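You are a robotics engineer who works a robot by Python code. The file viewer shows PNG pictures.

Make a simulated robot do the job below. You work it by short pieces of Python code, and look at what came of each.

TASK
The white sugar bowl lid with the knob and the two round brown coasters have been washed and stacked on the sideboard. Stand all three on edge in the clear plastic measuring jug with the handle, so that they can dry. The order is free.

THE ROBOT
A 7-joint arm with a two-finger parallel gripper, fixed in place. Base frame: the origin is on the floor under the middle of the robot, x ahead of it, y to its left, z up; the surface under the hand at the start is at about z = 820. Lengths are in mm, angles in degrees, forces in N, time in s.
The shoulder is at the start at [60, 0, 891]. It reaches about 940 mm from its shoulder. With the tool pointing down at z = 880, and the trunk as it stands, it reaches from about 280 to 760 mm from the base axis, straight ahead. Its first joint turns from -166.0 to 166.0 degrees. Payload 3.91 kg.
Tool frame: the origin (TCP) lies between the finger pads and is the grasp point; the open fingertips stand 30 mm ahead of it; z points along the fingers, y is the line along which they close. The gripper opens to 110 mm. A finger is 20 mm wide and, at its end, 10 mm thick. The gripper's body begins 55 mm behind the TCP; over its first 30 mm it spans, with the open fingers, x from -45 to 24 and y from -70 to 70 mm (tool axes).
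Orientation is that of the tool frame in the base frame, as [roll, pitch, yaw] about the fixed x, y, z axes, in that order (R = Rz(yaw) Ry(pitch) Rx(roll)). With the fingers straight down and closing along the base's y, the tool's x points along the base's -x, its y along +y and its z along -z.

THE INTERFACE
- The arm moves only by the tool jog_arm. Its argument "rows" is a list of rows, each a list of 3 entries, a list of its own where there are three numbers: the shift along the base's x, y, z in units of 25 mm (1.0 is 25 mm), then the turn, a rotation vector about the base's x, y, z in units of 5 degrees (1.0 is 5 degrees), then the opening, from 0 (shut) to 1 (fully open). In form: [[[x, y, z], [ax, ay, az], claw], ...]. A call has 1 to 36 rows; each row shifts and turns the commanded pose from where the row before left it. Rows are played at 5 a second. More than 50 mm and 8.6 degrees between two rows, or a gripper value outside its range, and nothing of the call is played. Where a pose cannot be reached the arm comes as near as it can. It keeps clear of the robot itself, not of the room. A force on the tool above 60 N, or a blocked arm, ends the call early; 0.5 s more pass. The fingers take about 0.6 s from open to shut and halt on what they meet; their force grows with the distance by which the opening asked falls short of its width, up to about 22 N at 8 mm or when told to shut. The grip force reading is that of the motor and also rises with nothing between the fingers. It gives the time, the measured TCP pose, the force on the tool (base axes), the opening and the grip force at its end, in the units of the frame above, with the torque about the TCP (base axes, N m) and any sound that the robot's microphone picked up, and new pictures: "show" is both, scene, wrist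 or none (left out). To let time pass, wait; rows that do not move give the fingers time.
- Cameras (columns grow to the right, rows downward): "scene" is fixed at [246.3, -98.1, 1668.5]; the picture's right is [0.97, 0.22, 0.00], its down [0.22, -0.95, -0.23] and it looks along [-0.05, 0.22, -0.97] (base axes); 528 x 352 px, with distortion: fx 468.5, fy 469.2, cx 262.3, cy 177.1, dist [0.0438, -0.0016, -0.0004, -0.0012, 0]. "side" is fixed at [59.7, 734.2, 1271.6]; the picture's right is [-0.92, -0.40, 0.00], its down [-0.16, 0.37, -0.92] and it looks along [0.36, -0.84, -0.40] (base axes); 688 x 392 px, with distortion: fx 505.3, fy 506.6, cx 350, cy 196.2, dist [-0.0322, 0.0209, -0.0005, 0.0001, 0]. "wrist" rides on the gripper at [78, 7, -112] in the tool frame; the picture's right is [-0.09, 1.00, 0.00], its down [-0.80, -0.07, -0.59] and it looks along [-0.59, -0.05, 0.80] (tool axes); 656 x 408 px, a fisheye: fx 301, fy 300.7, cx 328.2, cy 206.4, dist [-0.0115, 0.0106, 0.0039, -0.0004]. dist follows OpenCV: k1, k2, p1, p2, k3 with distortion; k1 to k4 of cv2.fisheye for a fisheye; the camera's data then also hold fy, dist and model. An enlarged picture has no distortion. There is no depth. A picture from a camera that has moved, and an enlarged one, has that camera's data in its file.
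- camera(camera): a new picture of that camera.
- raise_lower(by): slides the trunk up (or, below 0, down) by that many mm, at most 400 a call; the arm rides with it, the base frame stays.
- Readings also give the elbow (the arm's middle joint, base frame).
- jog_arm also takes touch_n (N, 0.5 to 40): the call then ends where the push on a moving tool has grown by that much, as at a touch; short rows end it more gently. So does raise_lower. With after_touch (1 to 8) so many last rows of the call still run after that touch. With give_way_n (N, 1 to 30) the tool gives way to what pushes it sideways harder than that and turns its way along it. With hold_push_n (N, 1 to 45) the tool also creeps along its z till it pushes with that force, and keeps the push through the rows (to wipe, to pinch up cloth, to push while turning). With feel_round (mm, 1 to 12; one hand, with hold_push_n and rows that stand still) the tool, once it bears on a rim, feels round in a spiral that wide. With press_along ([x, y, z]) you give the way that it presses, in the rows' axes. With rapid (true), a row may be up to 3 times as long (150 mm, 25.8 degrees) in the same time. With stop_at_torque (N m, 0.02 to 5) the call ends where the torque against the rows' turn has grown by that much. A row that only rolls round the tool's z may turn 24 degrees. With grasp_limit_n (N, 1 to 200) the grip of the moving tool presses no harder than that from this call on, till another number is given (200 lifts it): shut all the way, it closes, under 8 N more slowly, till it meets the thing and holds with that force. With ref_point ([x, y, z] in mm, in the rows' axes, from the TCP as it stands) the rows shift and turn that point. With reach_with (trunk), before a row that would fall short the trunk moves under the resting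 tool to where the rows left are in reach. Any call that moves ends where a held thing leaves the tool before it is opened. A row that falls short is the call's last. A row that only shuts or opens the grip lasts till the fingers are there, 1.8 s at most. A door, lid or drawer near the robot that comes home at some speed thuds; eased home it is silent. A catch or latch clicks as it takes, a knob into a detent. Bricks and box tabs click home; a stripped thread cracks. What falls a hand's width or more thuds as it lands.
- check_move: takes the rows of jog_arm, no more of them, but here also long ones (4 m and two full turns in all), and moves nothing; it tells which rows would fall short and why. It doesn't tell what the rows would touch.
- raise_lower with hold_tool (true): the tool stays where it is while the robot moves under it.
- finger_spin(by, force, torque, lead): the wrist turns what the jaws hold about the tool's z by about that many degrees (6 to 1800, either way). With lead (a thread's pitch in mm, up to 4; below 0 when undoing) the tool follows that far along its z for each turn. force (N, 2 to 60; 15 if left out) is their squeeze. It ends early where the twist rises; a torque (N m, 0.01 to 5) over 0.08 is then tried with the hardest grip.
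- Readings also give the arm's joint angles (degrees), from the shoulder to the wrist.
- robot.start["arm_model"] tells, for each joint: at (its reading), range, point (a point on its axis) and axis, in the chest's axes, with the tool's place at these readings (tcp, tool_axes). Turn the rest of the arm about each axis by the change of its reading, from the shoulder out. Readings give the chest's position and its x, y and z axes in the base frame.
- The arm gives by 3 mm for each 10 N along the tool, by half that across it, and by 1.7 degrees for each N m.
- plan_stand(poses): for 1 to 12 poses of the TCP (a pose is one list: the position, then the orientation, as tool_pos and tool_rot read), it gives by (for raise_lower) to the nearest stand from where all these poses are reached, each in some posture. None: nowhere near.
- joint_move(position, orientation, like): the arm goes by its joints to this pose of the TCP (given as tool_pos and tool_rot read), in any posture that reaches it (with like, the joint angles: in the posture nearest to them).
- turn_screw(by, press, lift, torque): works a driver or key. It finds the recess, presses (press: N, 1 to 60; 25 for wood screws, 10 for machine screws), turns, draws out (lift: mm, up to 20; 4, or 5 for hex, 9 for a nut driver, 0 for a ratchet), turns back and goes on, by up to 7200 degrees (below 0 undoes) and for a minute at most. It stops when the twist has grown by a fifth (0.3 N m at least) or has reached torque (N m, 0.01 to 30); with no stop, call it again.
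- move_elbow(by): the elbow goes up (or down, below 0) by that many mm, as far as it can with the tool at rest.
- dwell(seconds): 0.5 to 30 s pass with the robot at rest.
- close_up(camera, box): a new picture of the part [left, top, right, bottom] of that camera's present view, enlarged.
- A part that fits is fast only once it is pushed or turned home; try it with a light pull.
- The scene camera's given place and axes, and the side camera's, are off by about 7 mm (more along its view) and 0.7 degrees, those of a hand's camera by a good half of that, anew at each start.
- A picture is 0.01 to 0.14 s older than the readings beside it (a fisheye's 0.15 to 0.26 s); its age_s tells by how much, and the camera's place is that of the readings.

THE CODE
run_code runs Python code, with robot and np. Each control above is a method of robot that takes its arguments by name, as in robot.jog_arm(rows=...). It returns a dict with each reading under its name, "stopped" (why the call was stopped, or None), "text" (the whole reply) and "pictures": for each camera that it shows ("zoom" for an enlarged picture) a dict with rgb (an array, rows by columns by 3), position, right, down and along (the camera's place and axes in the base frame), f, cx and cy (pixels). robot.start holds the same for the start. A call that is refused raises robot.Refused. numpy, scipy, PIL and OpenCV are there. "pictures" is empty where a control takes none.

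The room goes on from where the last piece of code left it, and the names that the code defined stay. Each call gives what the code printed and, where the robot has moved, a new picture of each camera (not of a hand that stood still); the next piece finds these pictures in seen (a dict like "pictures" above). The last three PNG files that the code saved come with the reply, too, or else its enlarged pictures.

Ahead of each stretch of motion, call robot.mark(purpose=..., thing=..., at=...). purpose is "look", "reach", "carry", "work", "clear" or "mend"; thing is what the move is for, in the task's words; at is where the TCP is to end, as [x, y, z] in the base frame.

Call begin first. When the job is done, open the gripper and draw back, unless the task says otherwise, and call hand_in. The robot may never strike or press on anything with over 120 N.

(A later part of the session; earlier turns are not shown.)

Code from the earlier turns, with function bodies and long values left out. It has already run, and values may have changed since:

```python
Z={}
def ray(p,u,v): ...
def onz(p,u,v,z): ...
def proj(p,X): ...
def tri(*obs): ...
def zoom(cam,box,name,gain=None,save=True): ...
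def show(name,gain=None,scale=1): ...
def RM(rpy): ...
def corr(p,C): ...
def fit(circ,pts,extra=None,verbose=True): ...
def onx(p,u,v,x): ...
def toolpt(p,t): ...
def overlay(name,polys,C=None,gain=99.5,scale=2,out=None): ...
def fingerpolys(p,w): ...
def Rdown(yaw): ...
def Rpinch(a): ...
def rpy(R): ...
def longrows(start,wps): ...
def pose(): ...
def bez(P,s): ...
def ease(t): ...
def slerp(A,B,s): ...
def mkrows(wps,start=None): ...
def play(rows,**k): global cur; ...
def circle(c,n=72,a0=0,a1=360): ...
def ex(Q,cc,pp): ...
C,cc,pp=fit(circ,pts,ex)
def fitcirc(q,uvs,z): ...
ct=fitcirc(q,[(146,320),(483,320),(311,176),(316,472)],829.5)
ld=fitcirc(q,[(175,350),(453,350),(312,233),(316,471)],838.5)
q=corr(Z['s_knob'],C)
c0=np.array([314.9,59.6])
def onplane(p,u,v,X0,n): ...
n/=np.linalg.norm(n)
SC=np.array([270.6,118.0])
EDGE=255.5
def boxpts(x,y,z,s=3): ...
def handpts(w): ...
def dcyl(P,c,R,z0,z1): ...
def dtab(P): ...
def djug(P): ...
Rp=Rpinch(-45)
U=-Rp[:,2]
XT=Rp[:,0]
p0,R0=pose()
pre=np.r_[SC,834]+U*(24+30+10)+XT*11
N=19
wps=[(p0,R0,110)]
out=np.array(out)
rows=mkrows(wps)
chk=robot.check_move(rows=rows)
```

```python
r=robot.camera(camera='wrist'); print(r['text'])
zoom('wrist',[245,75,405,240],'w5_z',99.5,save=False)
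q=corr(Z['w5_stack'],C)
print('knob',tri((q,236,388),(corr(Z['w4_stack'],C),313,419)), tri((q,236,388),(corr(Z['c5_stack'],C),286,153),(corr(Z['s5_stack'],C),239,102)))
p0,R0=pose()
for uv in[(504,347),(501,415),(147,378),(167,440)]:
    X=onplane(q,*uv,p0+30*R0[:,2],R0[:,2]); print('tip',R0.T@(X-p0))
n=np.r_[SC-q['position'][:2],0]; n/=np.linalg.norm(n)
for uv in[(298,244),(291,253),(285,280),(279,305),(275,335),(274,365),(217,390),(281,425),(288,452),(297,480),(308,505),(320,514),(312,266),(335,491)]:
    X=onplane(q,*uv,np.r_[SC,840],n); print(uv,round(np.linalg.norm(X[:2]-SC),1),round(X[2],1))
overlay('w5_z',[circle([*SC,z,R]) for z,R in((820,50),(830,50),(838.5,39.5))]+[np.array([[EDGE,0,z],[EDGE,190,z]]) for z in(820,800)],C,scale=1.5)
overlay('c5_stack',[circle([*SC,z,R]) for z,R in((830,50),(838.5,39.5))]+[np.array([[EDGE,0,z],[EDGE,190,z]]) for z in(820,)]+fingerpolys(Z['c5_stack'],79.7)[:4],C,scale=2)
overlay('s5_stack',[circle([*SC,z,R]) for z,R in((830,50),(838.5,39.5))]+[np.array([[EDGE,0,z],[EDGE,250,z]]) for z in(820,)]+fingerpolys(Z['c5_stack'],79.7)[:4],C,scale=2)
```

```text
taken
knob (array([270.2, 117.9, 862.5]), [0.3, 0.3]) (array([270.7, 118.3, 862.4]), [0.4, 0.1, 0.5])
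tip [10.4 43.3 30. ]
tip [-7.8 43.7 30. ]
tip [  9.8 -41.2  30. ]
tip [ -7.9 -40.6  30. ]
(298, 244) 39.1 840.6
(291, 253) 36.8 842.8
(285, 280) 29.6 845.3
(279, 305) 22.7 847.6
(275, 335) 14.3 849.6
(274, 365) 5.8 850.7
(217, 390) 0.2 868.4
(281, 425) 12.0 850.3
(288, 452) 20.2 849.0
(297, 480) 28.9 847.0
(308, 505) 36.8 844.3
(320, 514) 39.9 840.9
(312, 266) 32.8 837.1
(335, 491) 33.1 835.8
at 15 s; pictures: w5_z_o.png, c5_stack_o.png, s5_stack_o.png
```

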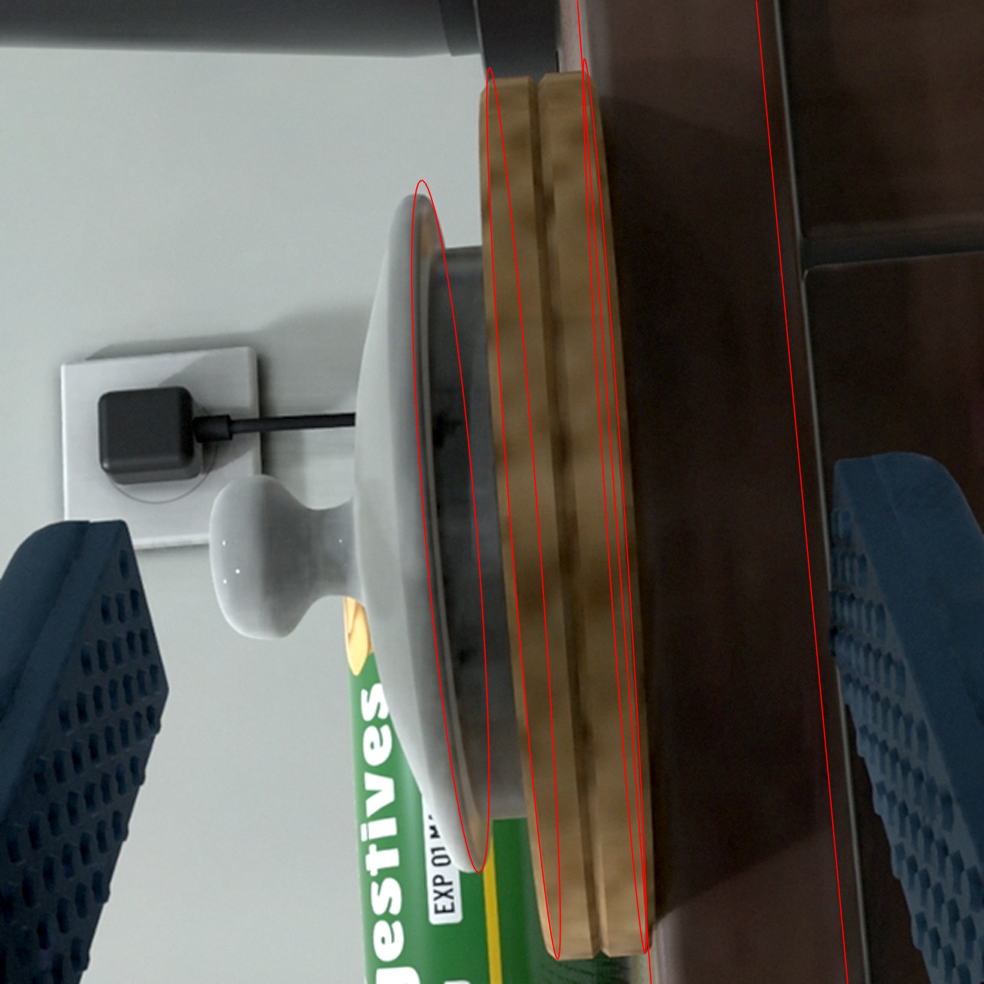

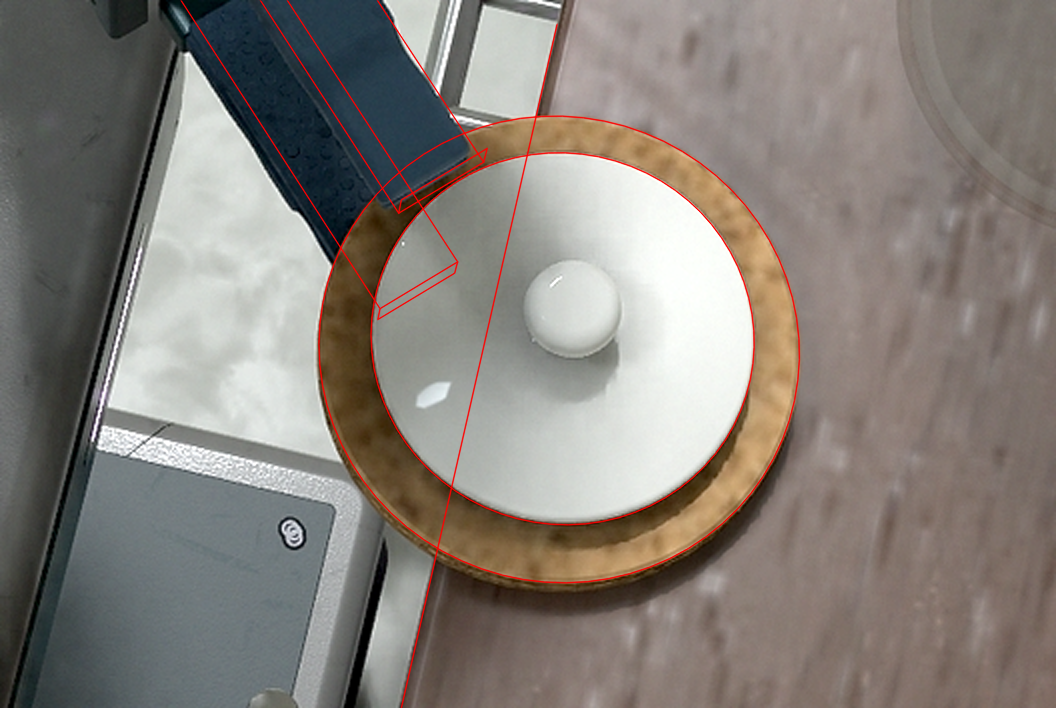

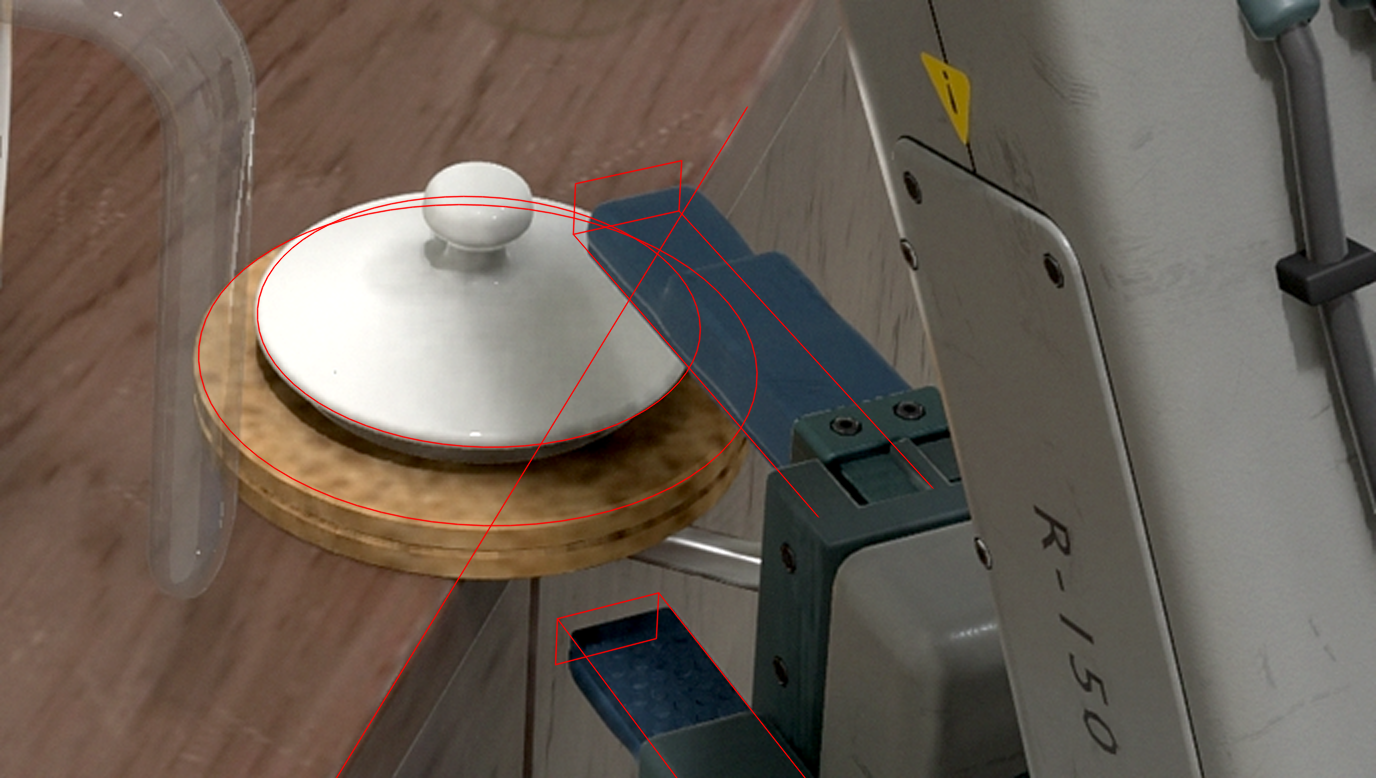

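```python
qs=corr(Z['s5_stack'],C); qc=corr(Z['c5_stack'],C); qz=corr(Z['w5_z'],C)
print('pred',toolpt(qs,[[-10,-40,30],[10,-40,30],[-10,40,30],[10,40,30]]))
print('top -x',tri((qs,294,126),(qc,234.5,78.5)))
print('top +x',onz(qc,194,104.5,875.3))
print('low',onz(qs,285.5,315.5,795.3),onz(qs,334,303.5,795.3))
print('low',onz(qs,285.5,315.5,793.3),onz(qs,334,303.5,793.3))
for uv in[(835/1.5,460/1.5),(125/1.5,521/1.5),(169/1.5,690/1.5)]:
    X=onplane(qz,*uv,p0+30*R0[:,2],R0[:,2]); print('tip',R0.T@(X-p0))
# stack in the tool frame, from its two tangents
a=ray(qz,510/1.5,76/1.5)[1]; b=ray(qz,580/1.5,959/1.5)[1]; o=qz['position']
a2=a[:2]/np.linalg.norm(a[:2]); b2=b[:2]/np.linalg.norm(b[:2]); h=np.arccos(a2@b2)/2; m=(a2+b2)/np.linalg.norm(a2+b2)
for R in(49.5,49.75,50): 
    c=o[:2]+m*R/np.sin(h); print(R,c,R0.T@(np.r_[c,820]-p0))
n=np.r_[m,0]
for uv in[(633,500),(565,500),(499,500)]: print('near rim z',onplane(qz,uv[0]/1.5,uv[1]/1.5,np.r_[c-m*49.5,825],n))
```

```text
pred [[246.5 140.  875.1]
 [232.4 125.9 875.1]
 [246.2 140.3 795.1]
 [232.1 126.2 795.1]]
top -x (array([243.5, 140.9, 872.7]), [0.2, 0.2])
top +x [230.3 126.  875.3]
low [242.7 142.7 795.3] [229.1 129.4 795.3]
low [243.4 140.2 793.3] [229.8 126.9 793.3]
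tip [10.3 35.2 30. ]
tip [  9.7 -31.7  30. ]
tip [ -9.4 -31.6  30. ]
49.5 [270.5 118.8] [-11.9  15.   62.2]
49.75 [271.4 118.5] [-12.4  15.   63.1]
50 [272.4 118.2] [-12.8  15.   64. ]
near rim z [224.4 130.7 819.1]
near rim z [224.3 130.3 825. ]
near rim z [224.1 129.8 830.9]
at 15 s; pictures: none, as the robot has not moved
```

```python
p0,R0=pose(); goal=p0-U*11+[0,0,-0.4]
wps=[(p0+(goal-p0)*s,R0,w) for s,w in((0.25,52),(0.6,46),(0.87,42),(1,38))]
robot.mark(purpose='reach',thing='the overhanging rim of the two coasters and the sugar bowl lid',at=[float(a) for a in goal])
play(mkrows(wps+[(goal,R0,0)]),grasp_limit_n=16)
zoom('wrist',[245,75,405,270],'w6_z',99.5)
zoom('side',[345,245,465,335],'s6_stack',99.5)
zoom('scene',[255,130,355,210],'c6_stack',99.5)
```

```text
rows 5 max step 3.9 0.0
time_s: 21.5
tool_pos: [226.0, 147.9, 834.2]
tool_rot: [-90.0, 0.1, -134.6]
wrist_force: [0.5, -0.3, 0.6]
moment: [-0.05, -0.14, -0.04]
grip_width: 24.6
finger_force: 14.7
joint angles: [-61.1, 38.0, 27.0, 144.5, -51.4, 103.2, 99.5]
elbow: [170.7, 235.8, 1171.4]
joints allow a turn about the tool's z of: [60.0, -270.0]
trunk travel left (down, up): [-336.0, 274.0]
chest position: [-0.2, 0.0, 891.4]
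chest axes: [[1.0, 0.0, 0.0], [0.0, 1.0, -0.0002], [0.0, 0.0002, 1.0]]
at 22 s; pictures: scene, wrist, side, w6_z.png, s6_stack.png, c6_stack.png
```

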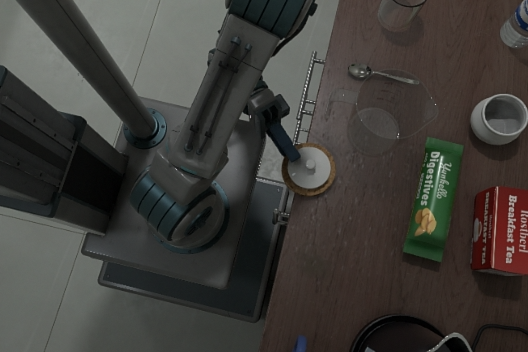

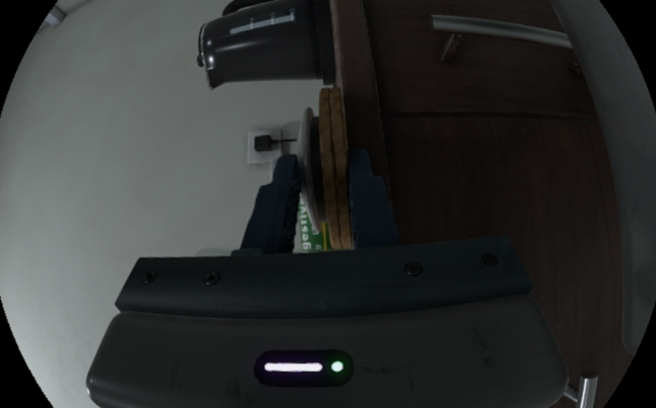

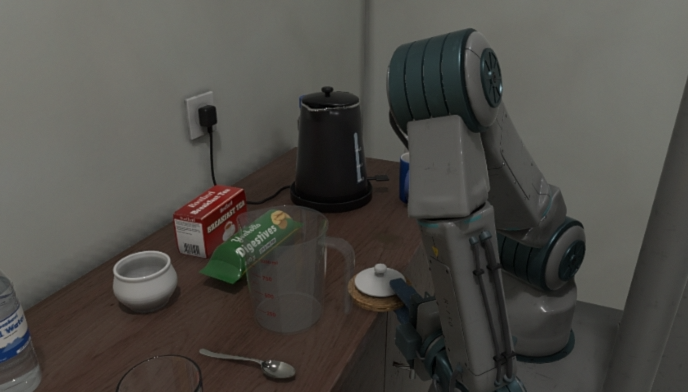

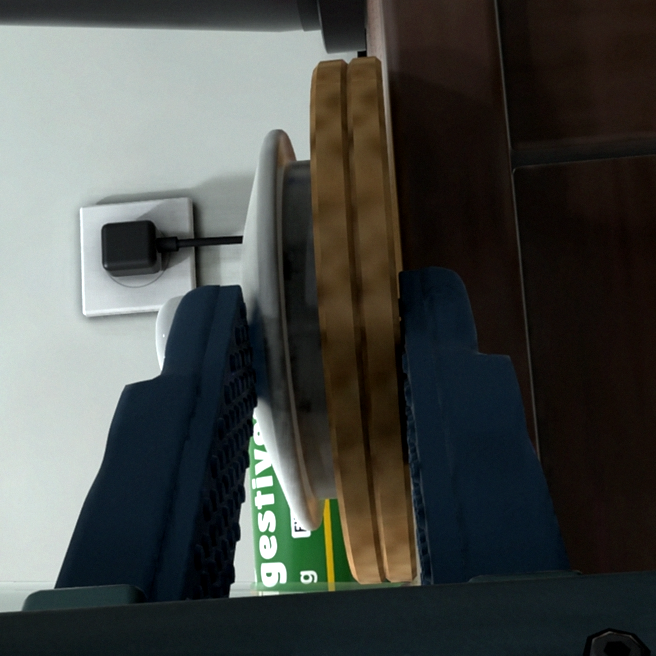

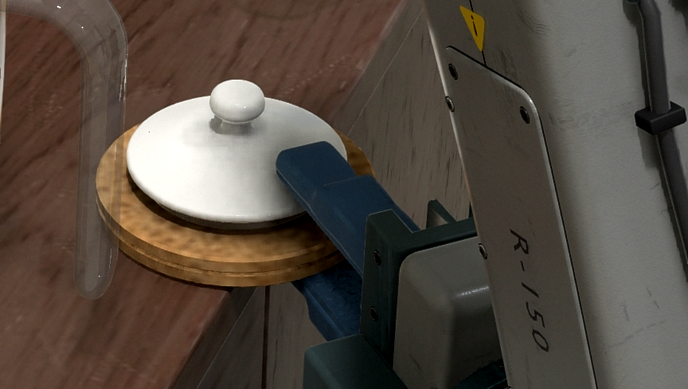

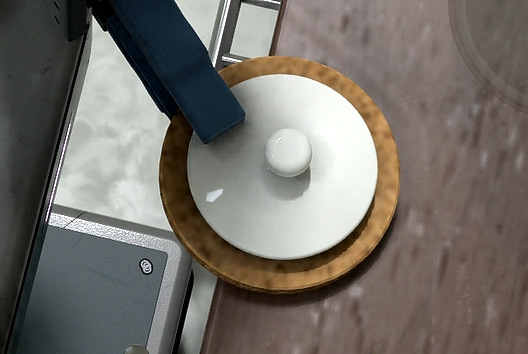

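```python
p0,R0=pose(); Rd=Rdown(45)
robot.mark(purpose='carry',thing='the sugar bowl lid and the two coasters, into the measuring jug',at=[372,205.5,927])
goal=p0+[5,3,26]
wps=[(p0+(goal-p0)*np.array([s*s,s*s,s]),slerp(R0,Rd,0.06*s*s),0) for s in(0.12,0.38,0.7,0.92,1)]
rows=mkrows(wps); chk=robot.check_move(rows=rows); print(chk['text'])
if 'every row' in chk['text']:
    play(rows)
    zoom('wrist',[245,75,405,270],'w7_z',99.5)
    zoom('side',[345,235,465,325],'s7_stack',99.5)
```

```text
rows 5 max step 8.6 1.9
every row is in reach
time_s: 23.4
tool_pos: [229.4, 148.5, 859.8]
tool_rot: [-95.5, -0.1, -134.6]
wrist_force: [0.6, 0.1, -1.4]
moment: [0.03, 0.07, -0.02]
grip_width: 24.6
finger_force: 14.5
joint angles: [-57.8, 28.9, 30.1, 144.9, -51.9, 101.4, 91.2]
elbow: [157.7, 190.0, 1208.4]
joints allow a turn about the tool's z of: [90.0, -270.0]
trunk travel left (down, up): [-336.0, 274.0]
chest position: [-0.2, 0.0, 891.4]
chest axes: [[1.0, 0.0, 0.0], [0.0, 1.0, -0.0002], [0.0, 0.0002, 1.0]]
at 24 s; pictures: scene, wrist, side, w7_z.png, s7_stack.png
```

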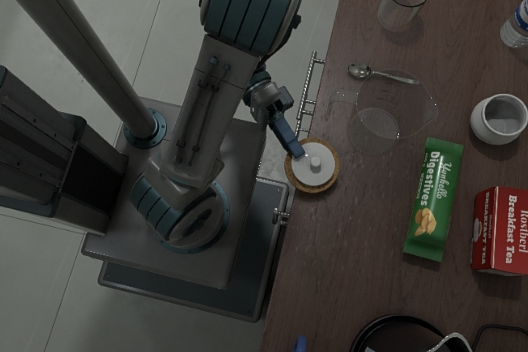

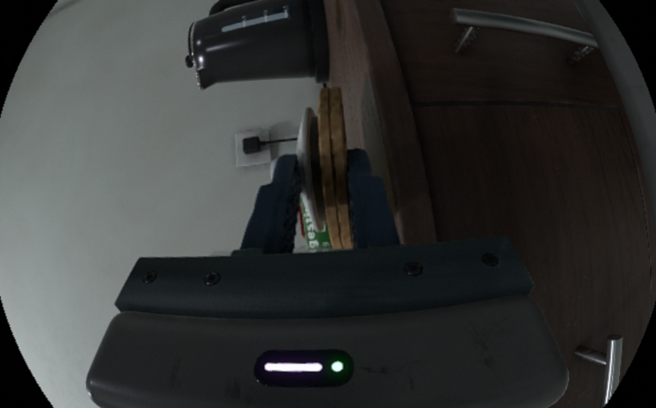

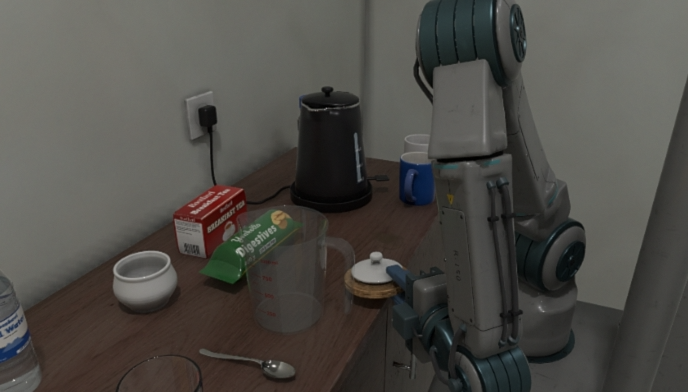

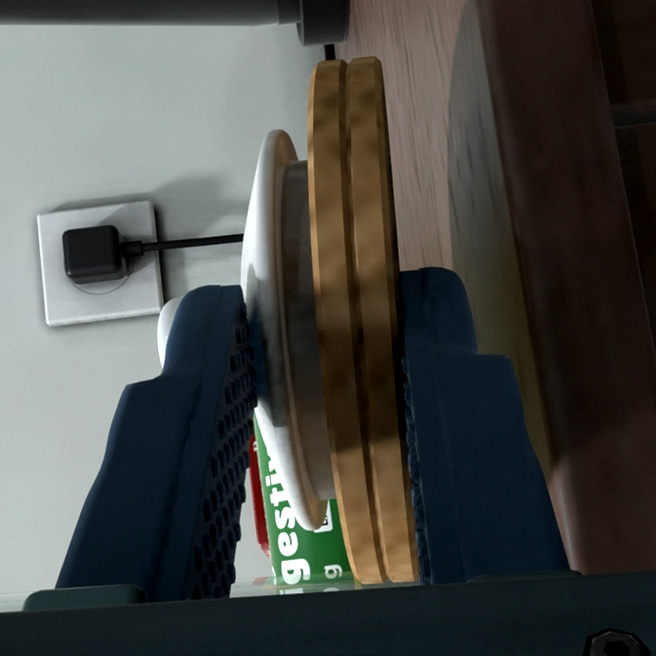

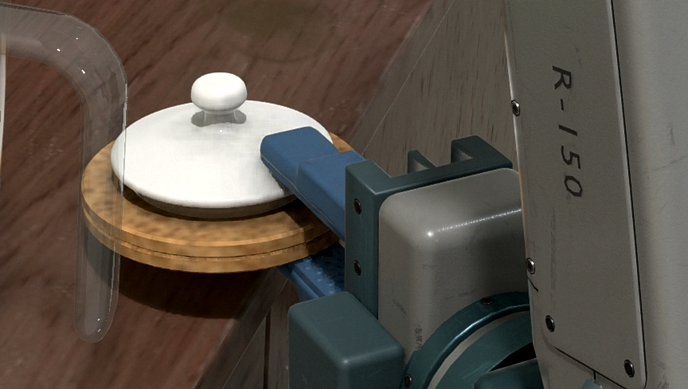

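```python
p0,R0=pose(); ST=np.array([-12.5,8,53.]); JC=np.array([375.,220.])
goal=np.r_[JC,1026]-Rd@ST
t=np.radians(np.arange(0,360,6)); load=np.vstack([np.stack([ST[0]+R*np.cos(t),y+0*t,ST[2]+R*np.sin(t)],1) for y,R in((14,50),(2,50),(-8,40),(-36,10))])
N=24; wps=[]
for i in range(1,N+1):
    s=ease(i/N)
    wps.append((bez([p0,[250,105,1010],[325,150,1150],goal],s),slerp(R0,Rd,ease(i/(N-4))),0))
out=np.array([[djug(P+handpts(28)@S.T),djug(P+load@S.T),dtab(P+load@S.T),dtab(P+handpts(28)@S.T),np.linalg.norm(P-205*S[:,2]-[60,0,891.7]),P[2]] for P,S,w in wps])
print(goal); print(out.T.round())
rows=mkrows(wps); chk=robot.check_move(rows=rows); print(chk['text'])
if 'every row' in chk['text'] and out[:,:4].min()>9:
    robot.mark(purpose='carry',thing='the sugar bowl lid and the two coasters, into the measuring jug',at=[372,205.5,927])
    play(rows)
    zoom('wrist',[215,20,445,260],'w8',99)
    zoom('side',[200,100,380,260],'s8',99)
    zoom('scene',[325,30,475,160],'c8',97)
```

```text
[ 371.8  205.5 1079. ]
[[  47.   45.   41.   39.   38.   37.   37.   40.   48.   61.   64.   68.
    75.   83.   91.   97.  101.  102.  100.   96.   92.   88.   85.   84.]
 [  28.   29.   31.   33.   33.   32.   30.   26.   20.   14.   11.   12.
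    14.   18.   22.   26.   29.   29.   27.   23.   19.   15.   12.   11.]
 [  17.   21.   26.   34.   43.   54.   67.   80.   94.  109.  123.  136.
   148.  158.  166.  171.  174.  174.  172.  168.  164.  160.  157.  156.]
 [  15.   21.   30.   42.   55.   75.   94.  114.  135.  156.  176.  194.
   211.  224.  235.  242.  246.  247.  245.  241.  237.  233.  230.  229.]
 [ 292.  290.  288.  287.  289.  296.  309.  327.  350.  375.  403.  430.
   455.  477.  497.  512.  524.  532.  537.  540.  541.  542.  542.  542.]
 [ 862.  869.  879.  893.  910.  929.  949.  971.  993. 1014. 1034. 1052.
  1068. 1080. 1089. 1095. 1098. 1098. 1095. 1091. 1087. 1083. 1080. 1079.]]
rows 24 max step 23.2 6.3
every row is in reach
time_s: 30.8
tool_pos: [372.8, 206.1, 1077.9]
tool_rot: [179.9, -0.2, -134.9]
wrist_force: [-0.6, -1.2, -0.4]
moment: [-0.01, 0.0, -0.02]
grip_width: 24.6
finger_force: 14.7
joint angles: [-38.7, -2.2, -5.1, 96.6, -0.1, 85.8, -11.5]
elbow: [79.0, 14.1, 1272.4]
joints allow a turn about the tool's z of: [180.0, -160.0]
trunk travel left (down, up): [-336.0, 274.0]
chest position: [-0.2, -0.1, 891.4]
chest axes: [[1.0, 0.0, 0.0], [0.0, 1.0, 0.0], [0.0, 0.0, 1.0]]
at 31 s; pictures: scene, wrist, side, w8.png, s8.png, c8.png
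```

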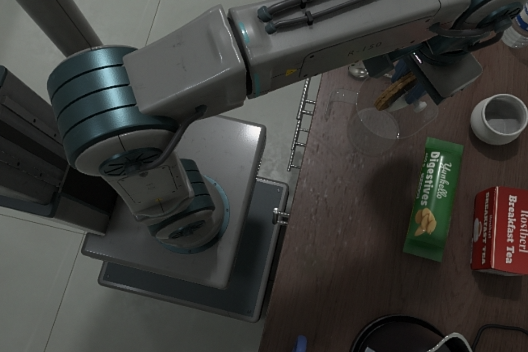

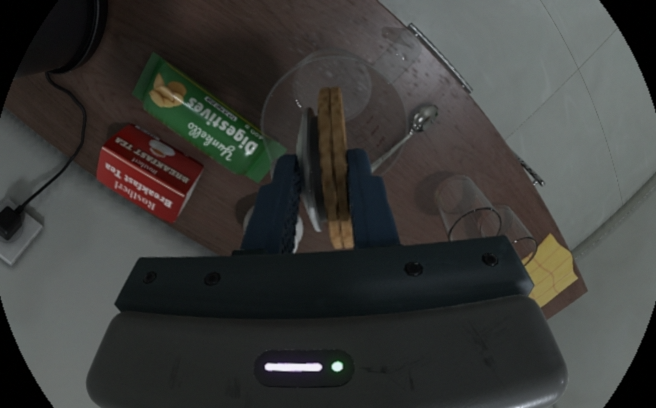

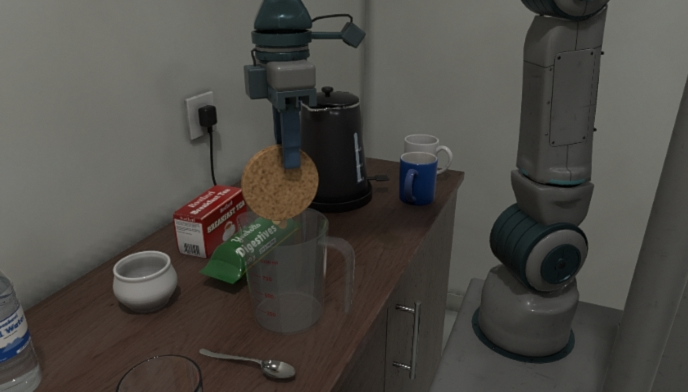

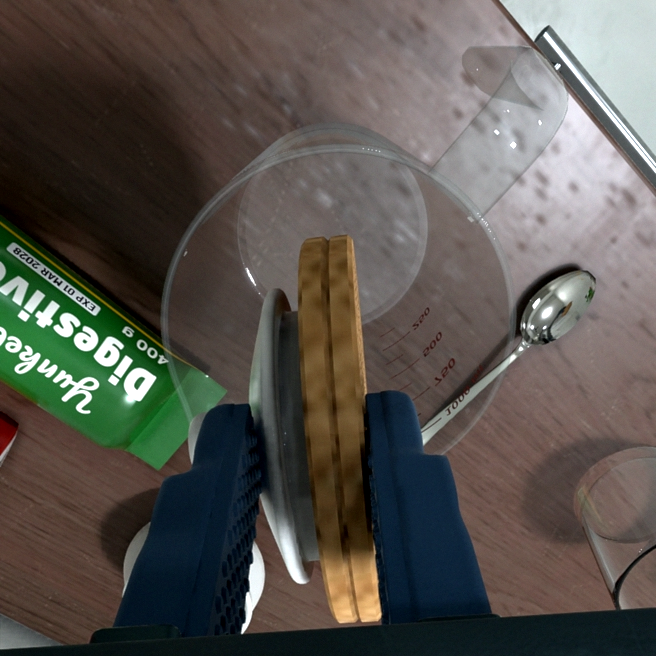

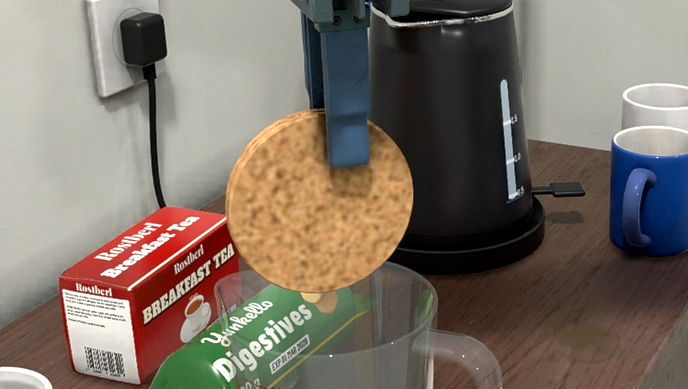

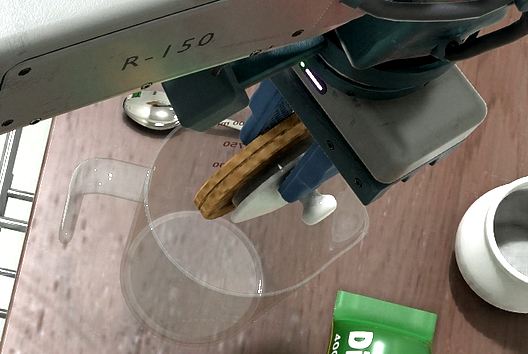

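```python
p0,R0=pose()
qw=corr(Z['w8'],C); qs=corr(Z['s8'],C); qc=corr(Z['c8'],C)
rimuv=[(165,310),(190,229),(240,177),(330,148),(371,150),(420,168),(480,218),(510,300),(495,385)]
for z in(962,964,966): print('rim',fitcirc(qw,rimuv,z))
print('floor',fitcirc(qw,[(238,230),(427,230),(255,283),(330,129),(385,313)],824))
o=qw['position']; a=R0.T@ray(qw,328,236.5)[1]; b=R0.T@ray(qw,357,623)[1]; ot=R0.T@(o-p0)
a2=a[[0,2]]/np.linalg.norm(a[[0,2]]); b2=b[[0,2]]/np.linalg.norm(b[[0,2]]); h=np.arccos(a2@b2)/2; m=(a2+b2)/np.linalg.norm(a2+b2)
for R in(49.5,50):
    c=ot[[0,2]]+m*R/np.sin(h); L=R/np.tan(h)
    ya=ot[1]+a[1]*L/np.linalg.norm(a[[0,2]]); yb=ot[1]+b[1]*L/np.linalg.norm(b[[0,2]])
    print(R,c,ya,yb,p0+R0@[c[0],(ya+yb)/2,c[1]])
P=np.array([R0.T@(onplane(qs,*uv,p0+R0[:,1]*13,R0[:,1])-p0) for uv in[(231,207),(413,195),(320,293),(385,262),(258,270),(385,135)]])[:,[0,2]]
s=np.linalg.lstsq(np.c_[2*P,np.ones(len(P))],(P**2).sum(1),rcond=None)[0]; print('side',s[:2],np.sqrt(s[2]+s[0]**2+s[1]**2),p0+R0@[s[0],8,s[1]])
t=np.radians(np.arange(0,361,5))
def stackpolys(p,ST): return [toolpt(p,np.stack([ST[0]+R*np.cos(t),y+0*t,ST[2]+R*np.sin(t)],1)) for y,R in((ST[1]+5,49.8),(ST[1]-5,49.8),(ST[1]-37,10))]
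J=[circle(cc[k]) for k in('rim','floor')]
overlay('w8',J+stackpolys(Z['w8'],ST),C,scale=1.5); overlay('s8',J+stackpolys(Z['s8'],ST),C,scale=2); overlay('c8',J+stackpolys(Z['c8'],ST),C,scale=2,gain=97)
```

```text
rim [374.4 219.  962.   58.3]
rim [373.9 218.5 964.   57.8]
rim [373.3 217.9 966.   57.3]
floor [373.4 219.  824.   47.2]
49.5 [-12.4  52.6] 8.148914117881013 8.36010050047302 [ 375.5  220.6 1025.3]
50 [-13.3  54.2] 8.125475809806977 8.338795388182742 [ 376.1  221.2 1023.7]
side [-12.6  54.3] 49.444564178057675 [ 375.8  220.6 1023.6]
at 31 s; pictures: w8_o.png, s8_o.png, c8_o.png
```

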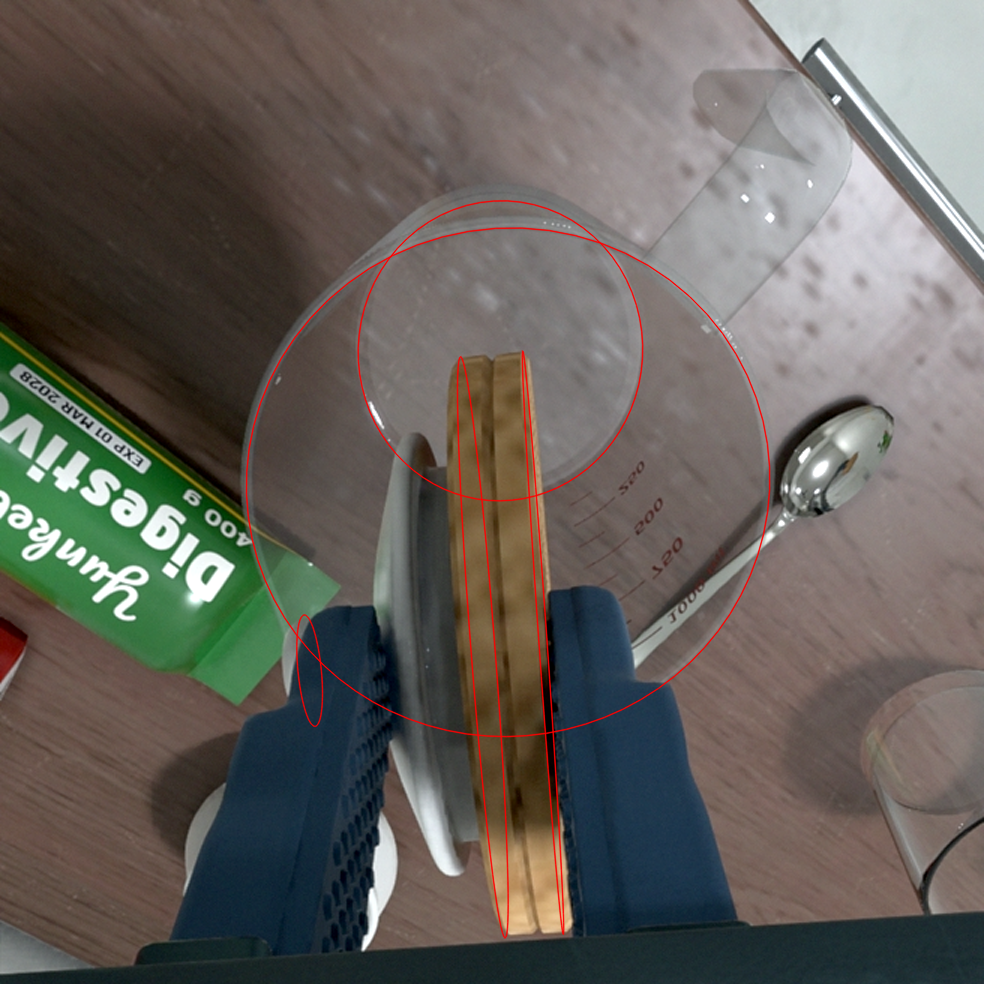

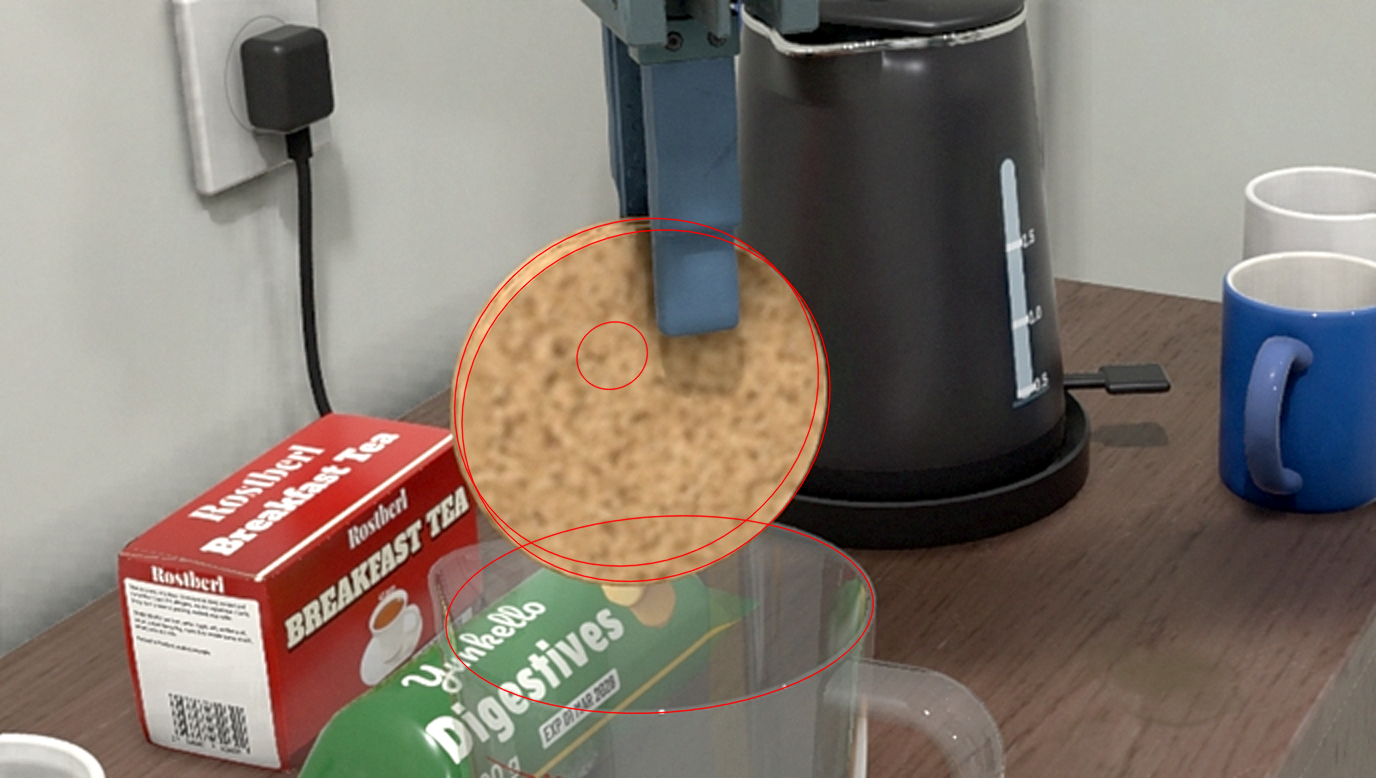

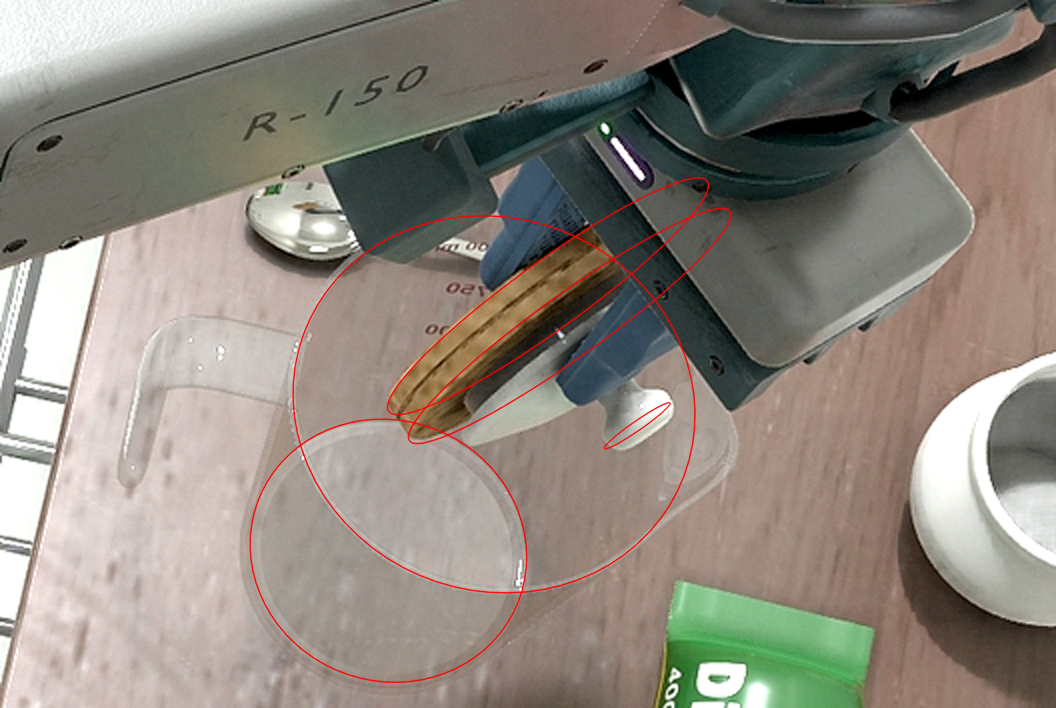

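```python
p0,R0=pose(); N=10
wps=[(p0+np.array([-1.4*min(1,i/3),-1.4*min(1,i/3),(955-p0[2])*ease(i/N)]),R0,0) for i in range(1,N+1)]
robot.mark(purpose='carry',thing='the sugar bowl lid and the two coasters, into the measuring jug',at=[371.4,204.7,926])
play(mkrows(wps))
zoom('wrist',[170,30,490,265],'w9',99)
zoom('side',[215,190,375,340],'s9',99)
p0,R0=pose()
overlay('w9',J+stackpolys(Z['w9'],ST),C,scale=1.5); overlay('s9',J+stackpolys(Z['s9'],ST),C,scale=2)
```

```text
rows 10 max step 18.2 0.0
time_s: 33.6
tool_pos: [372.9, 205.2, 955.4]
tool_rot: [179.9, -0.3, -134.9]
wrist_force: [0.0, -0.8, -1.0]
moment: [-0.04, 0.02, -0.01]
grip_width: 24.5
finger_force: 14.1
joint angles: [-37.7, 0.2, -4.5, 114.1, 0.2, 65.9, -11.9]
elbow: [95.8, 23.3, 1272.4]
joints allow a turn about the tool's z of: [180.0, -160.0]
trunk travel left (down, up): [-336.0, 274.0]
chest position: [-0.1, 0.0, 891.4]
chest axes: [[1.0, 0.0, -0.0001], [0.0, 1.0, -0.0002], [0.0001, 0.0002, 1.0]]
at 34 s; pictures: scene, wrist, side, s9.png, w9_o.png, s9_o.png
```

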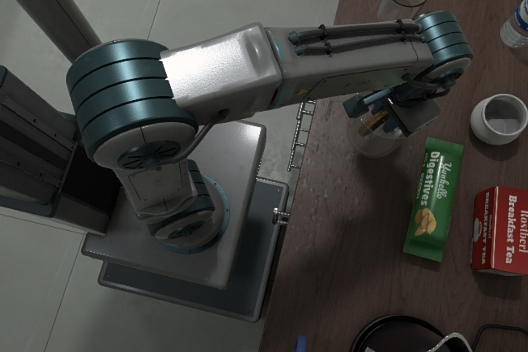

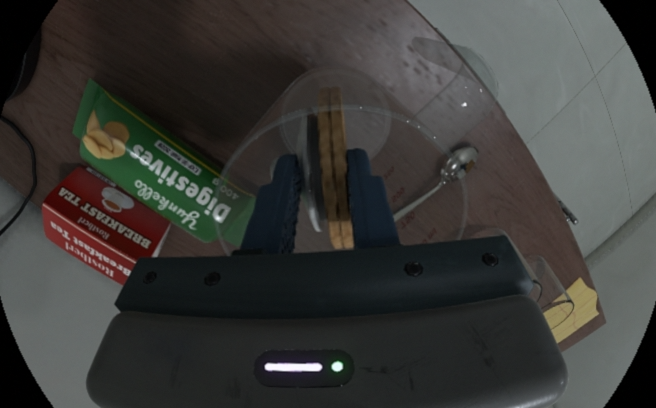

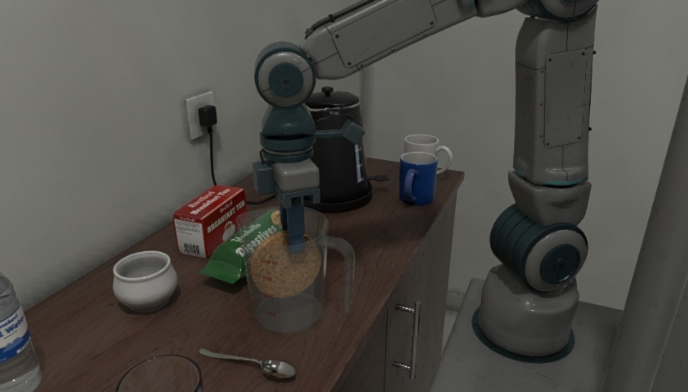

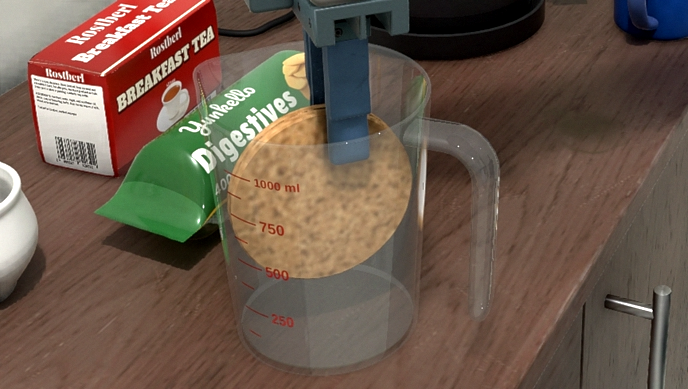

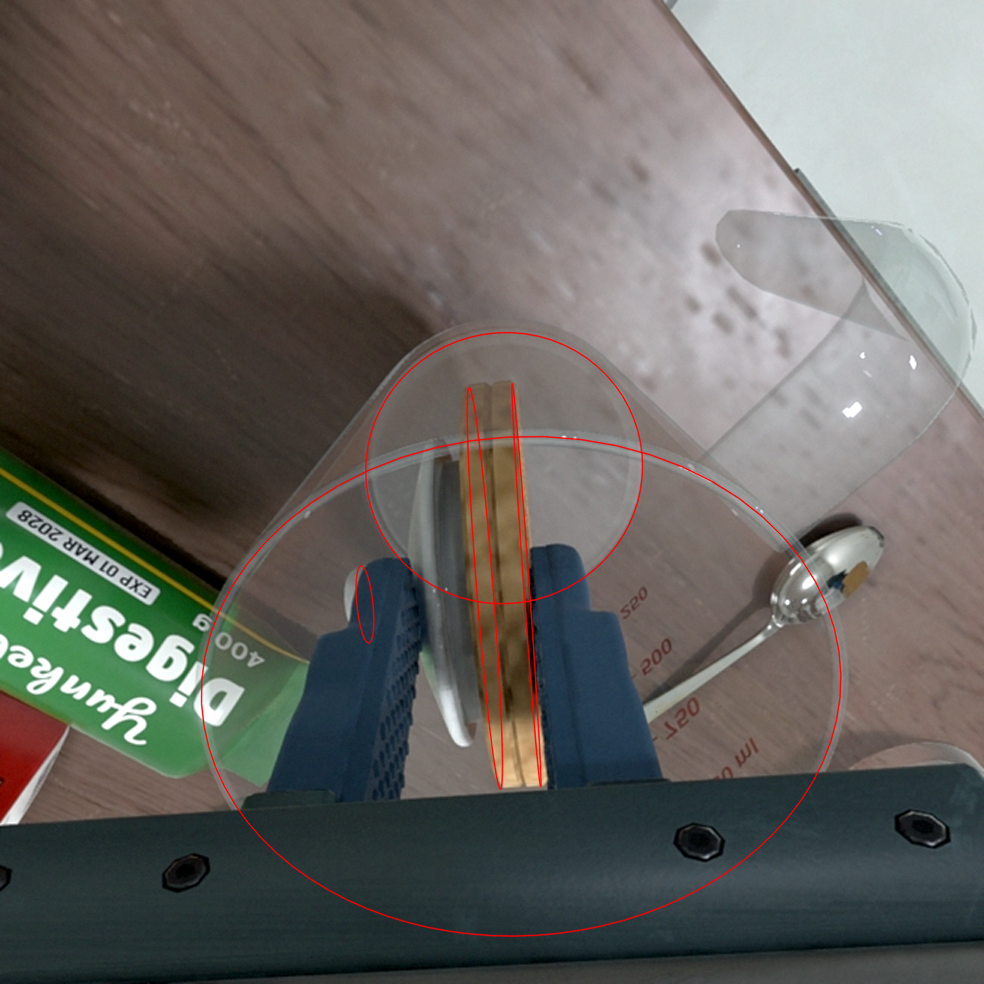

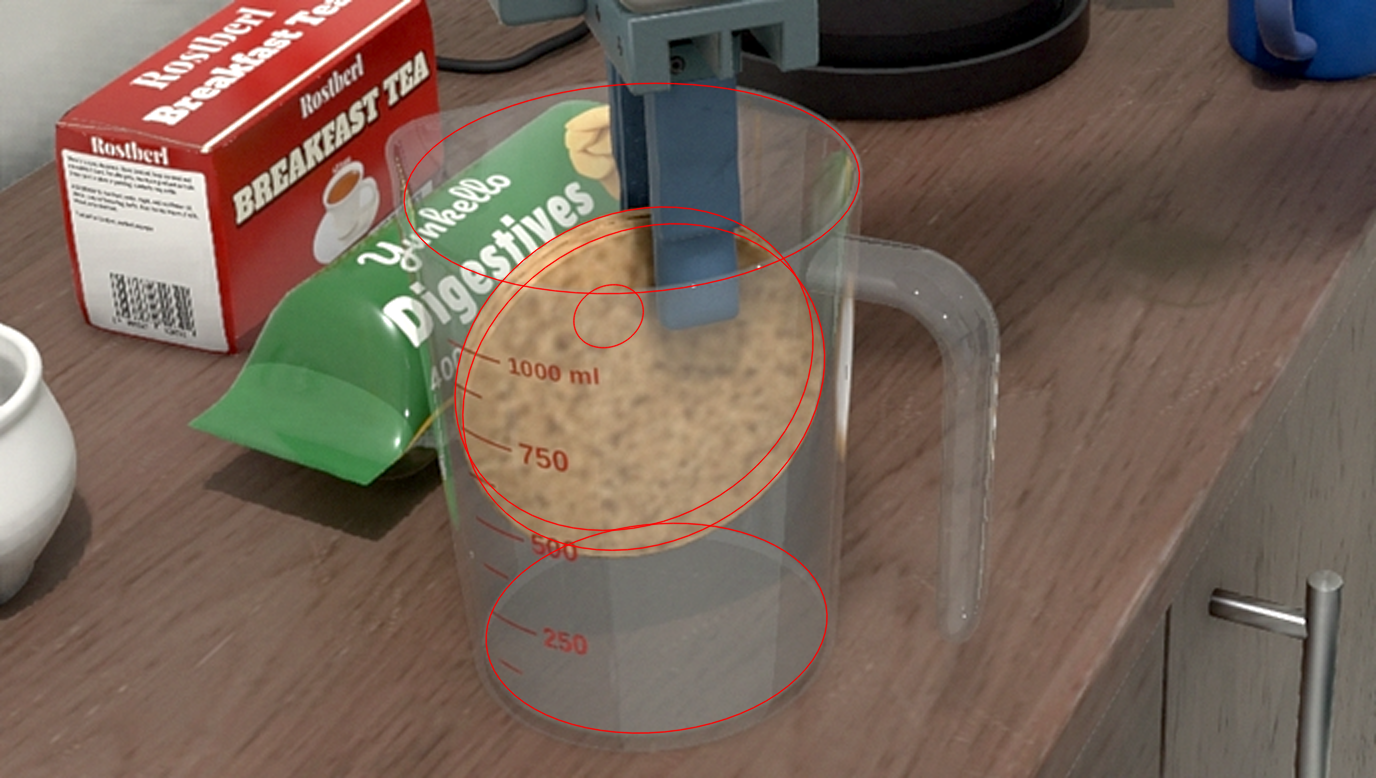

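```python
p0,R0=pose()
zs=[951,946,941,936.5,933,930.5,929,927.7,926.4,925.1,923.8,922.5]
wps=[(np.r_[p0[0]-0.9*min(1,(i+1)/2),p0[1],z],R0,0) for i,z in enumerate(zs)]
robot.mark(purpose='carry',thing='the sugar bowl lid and the two coasters, into the measuring jug',at=[372,205.2,926])
play(mkrows(wps),touch_n=2)
zoom('wrist',[215,40,445,260],'w10',99)
zoom('side',[215,190,375,340],'s10',99)
```

```text
rows 12 max step 5.0 0.0
time_s: 36.5
tool_pos: [370.6, 205.1, 927.7]
tool_rot: [180.0, -0.2, -134.9]
wrist_force: [0.0, 0.5, -1.3]
moment: [-0.04, -0.01, -0.01]
grip_width: 24.4
finger_force: 14.1
joint angles: [-37.5, 1.6, -4.3, 117.6, 0.2, 61.0, -11.9]
elbow: [99.8, 28.5, 1267.2]
joints allow a turn about the tool's z of: [180.0, -160.0]
trunk travel left (down, up): [-336.0, 274.0]
chest position: [-0.1, -0.1, 891.4]
chest axes: [[1.0, 0.0, -0.0001], [0.0, 1.0, -0.0001], [0.0001, 0.0001, 1.0]]
stopped in row 11: the force on the tool changed by as much as was asked; the commanded pose now lies on the row's line, as far along as the tool got
at 37 s; pictures: scene, wrist, side, w10.png, s10.png
```

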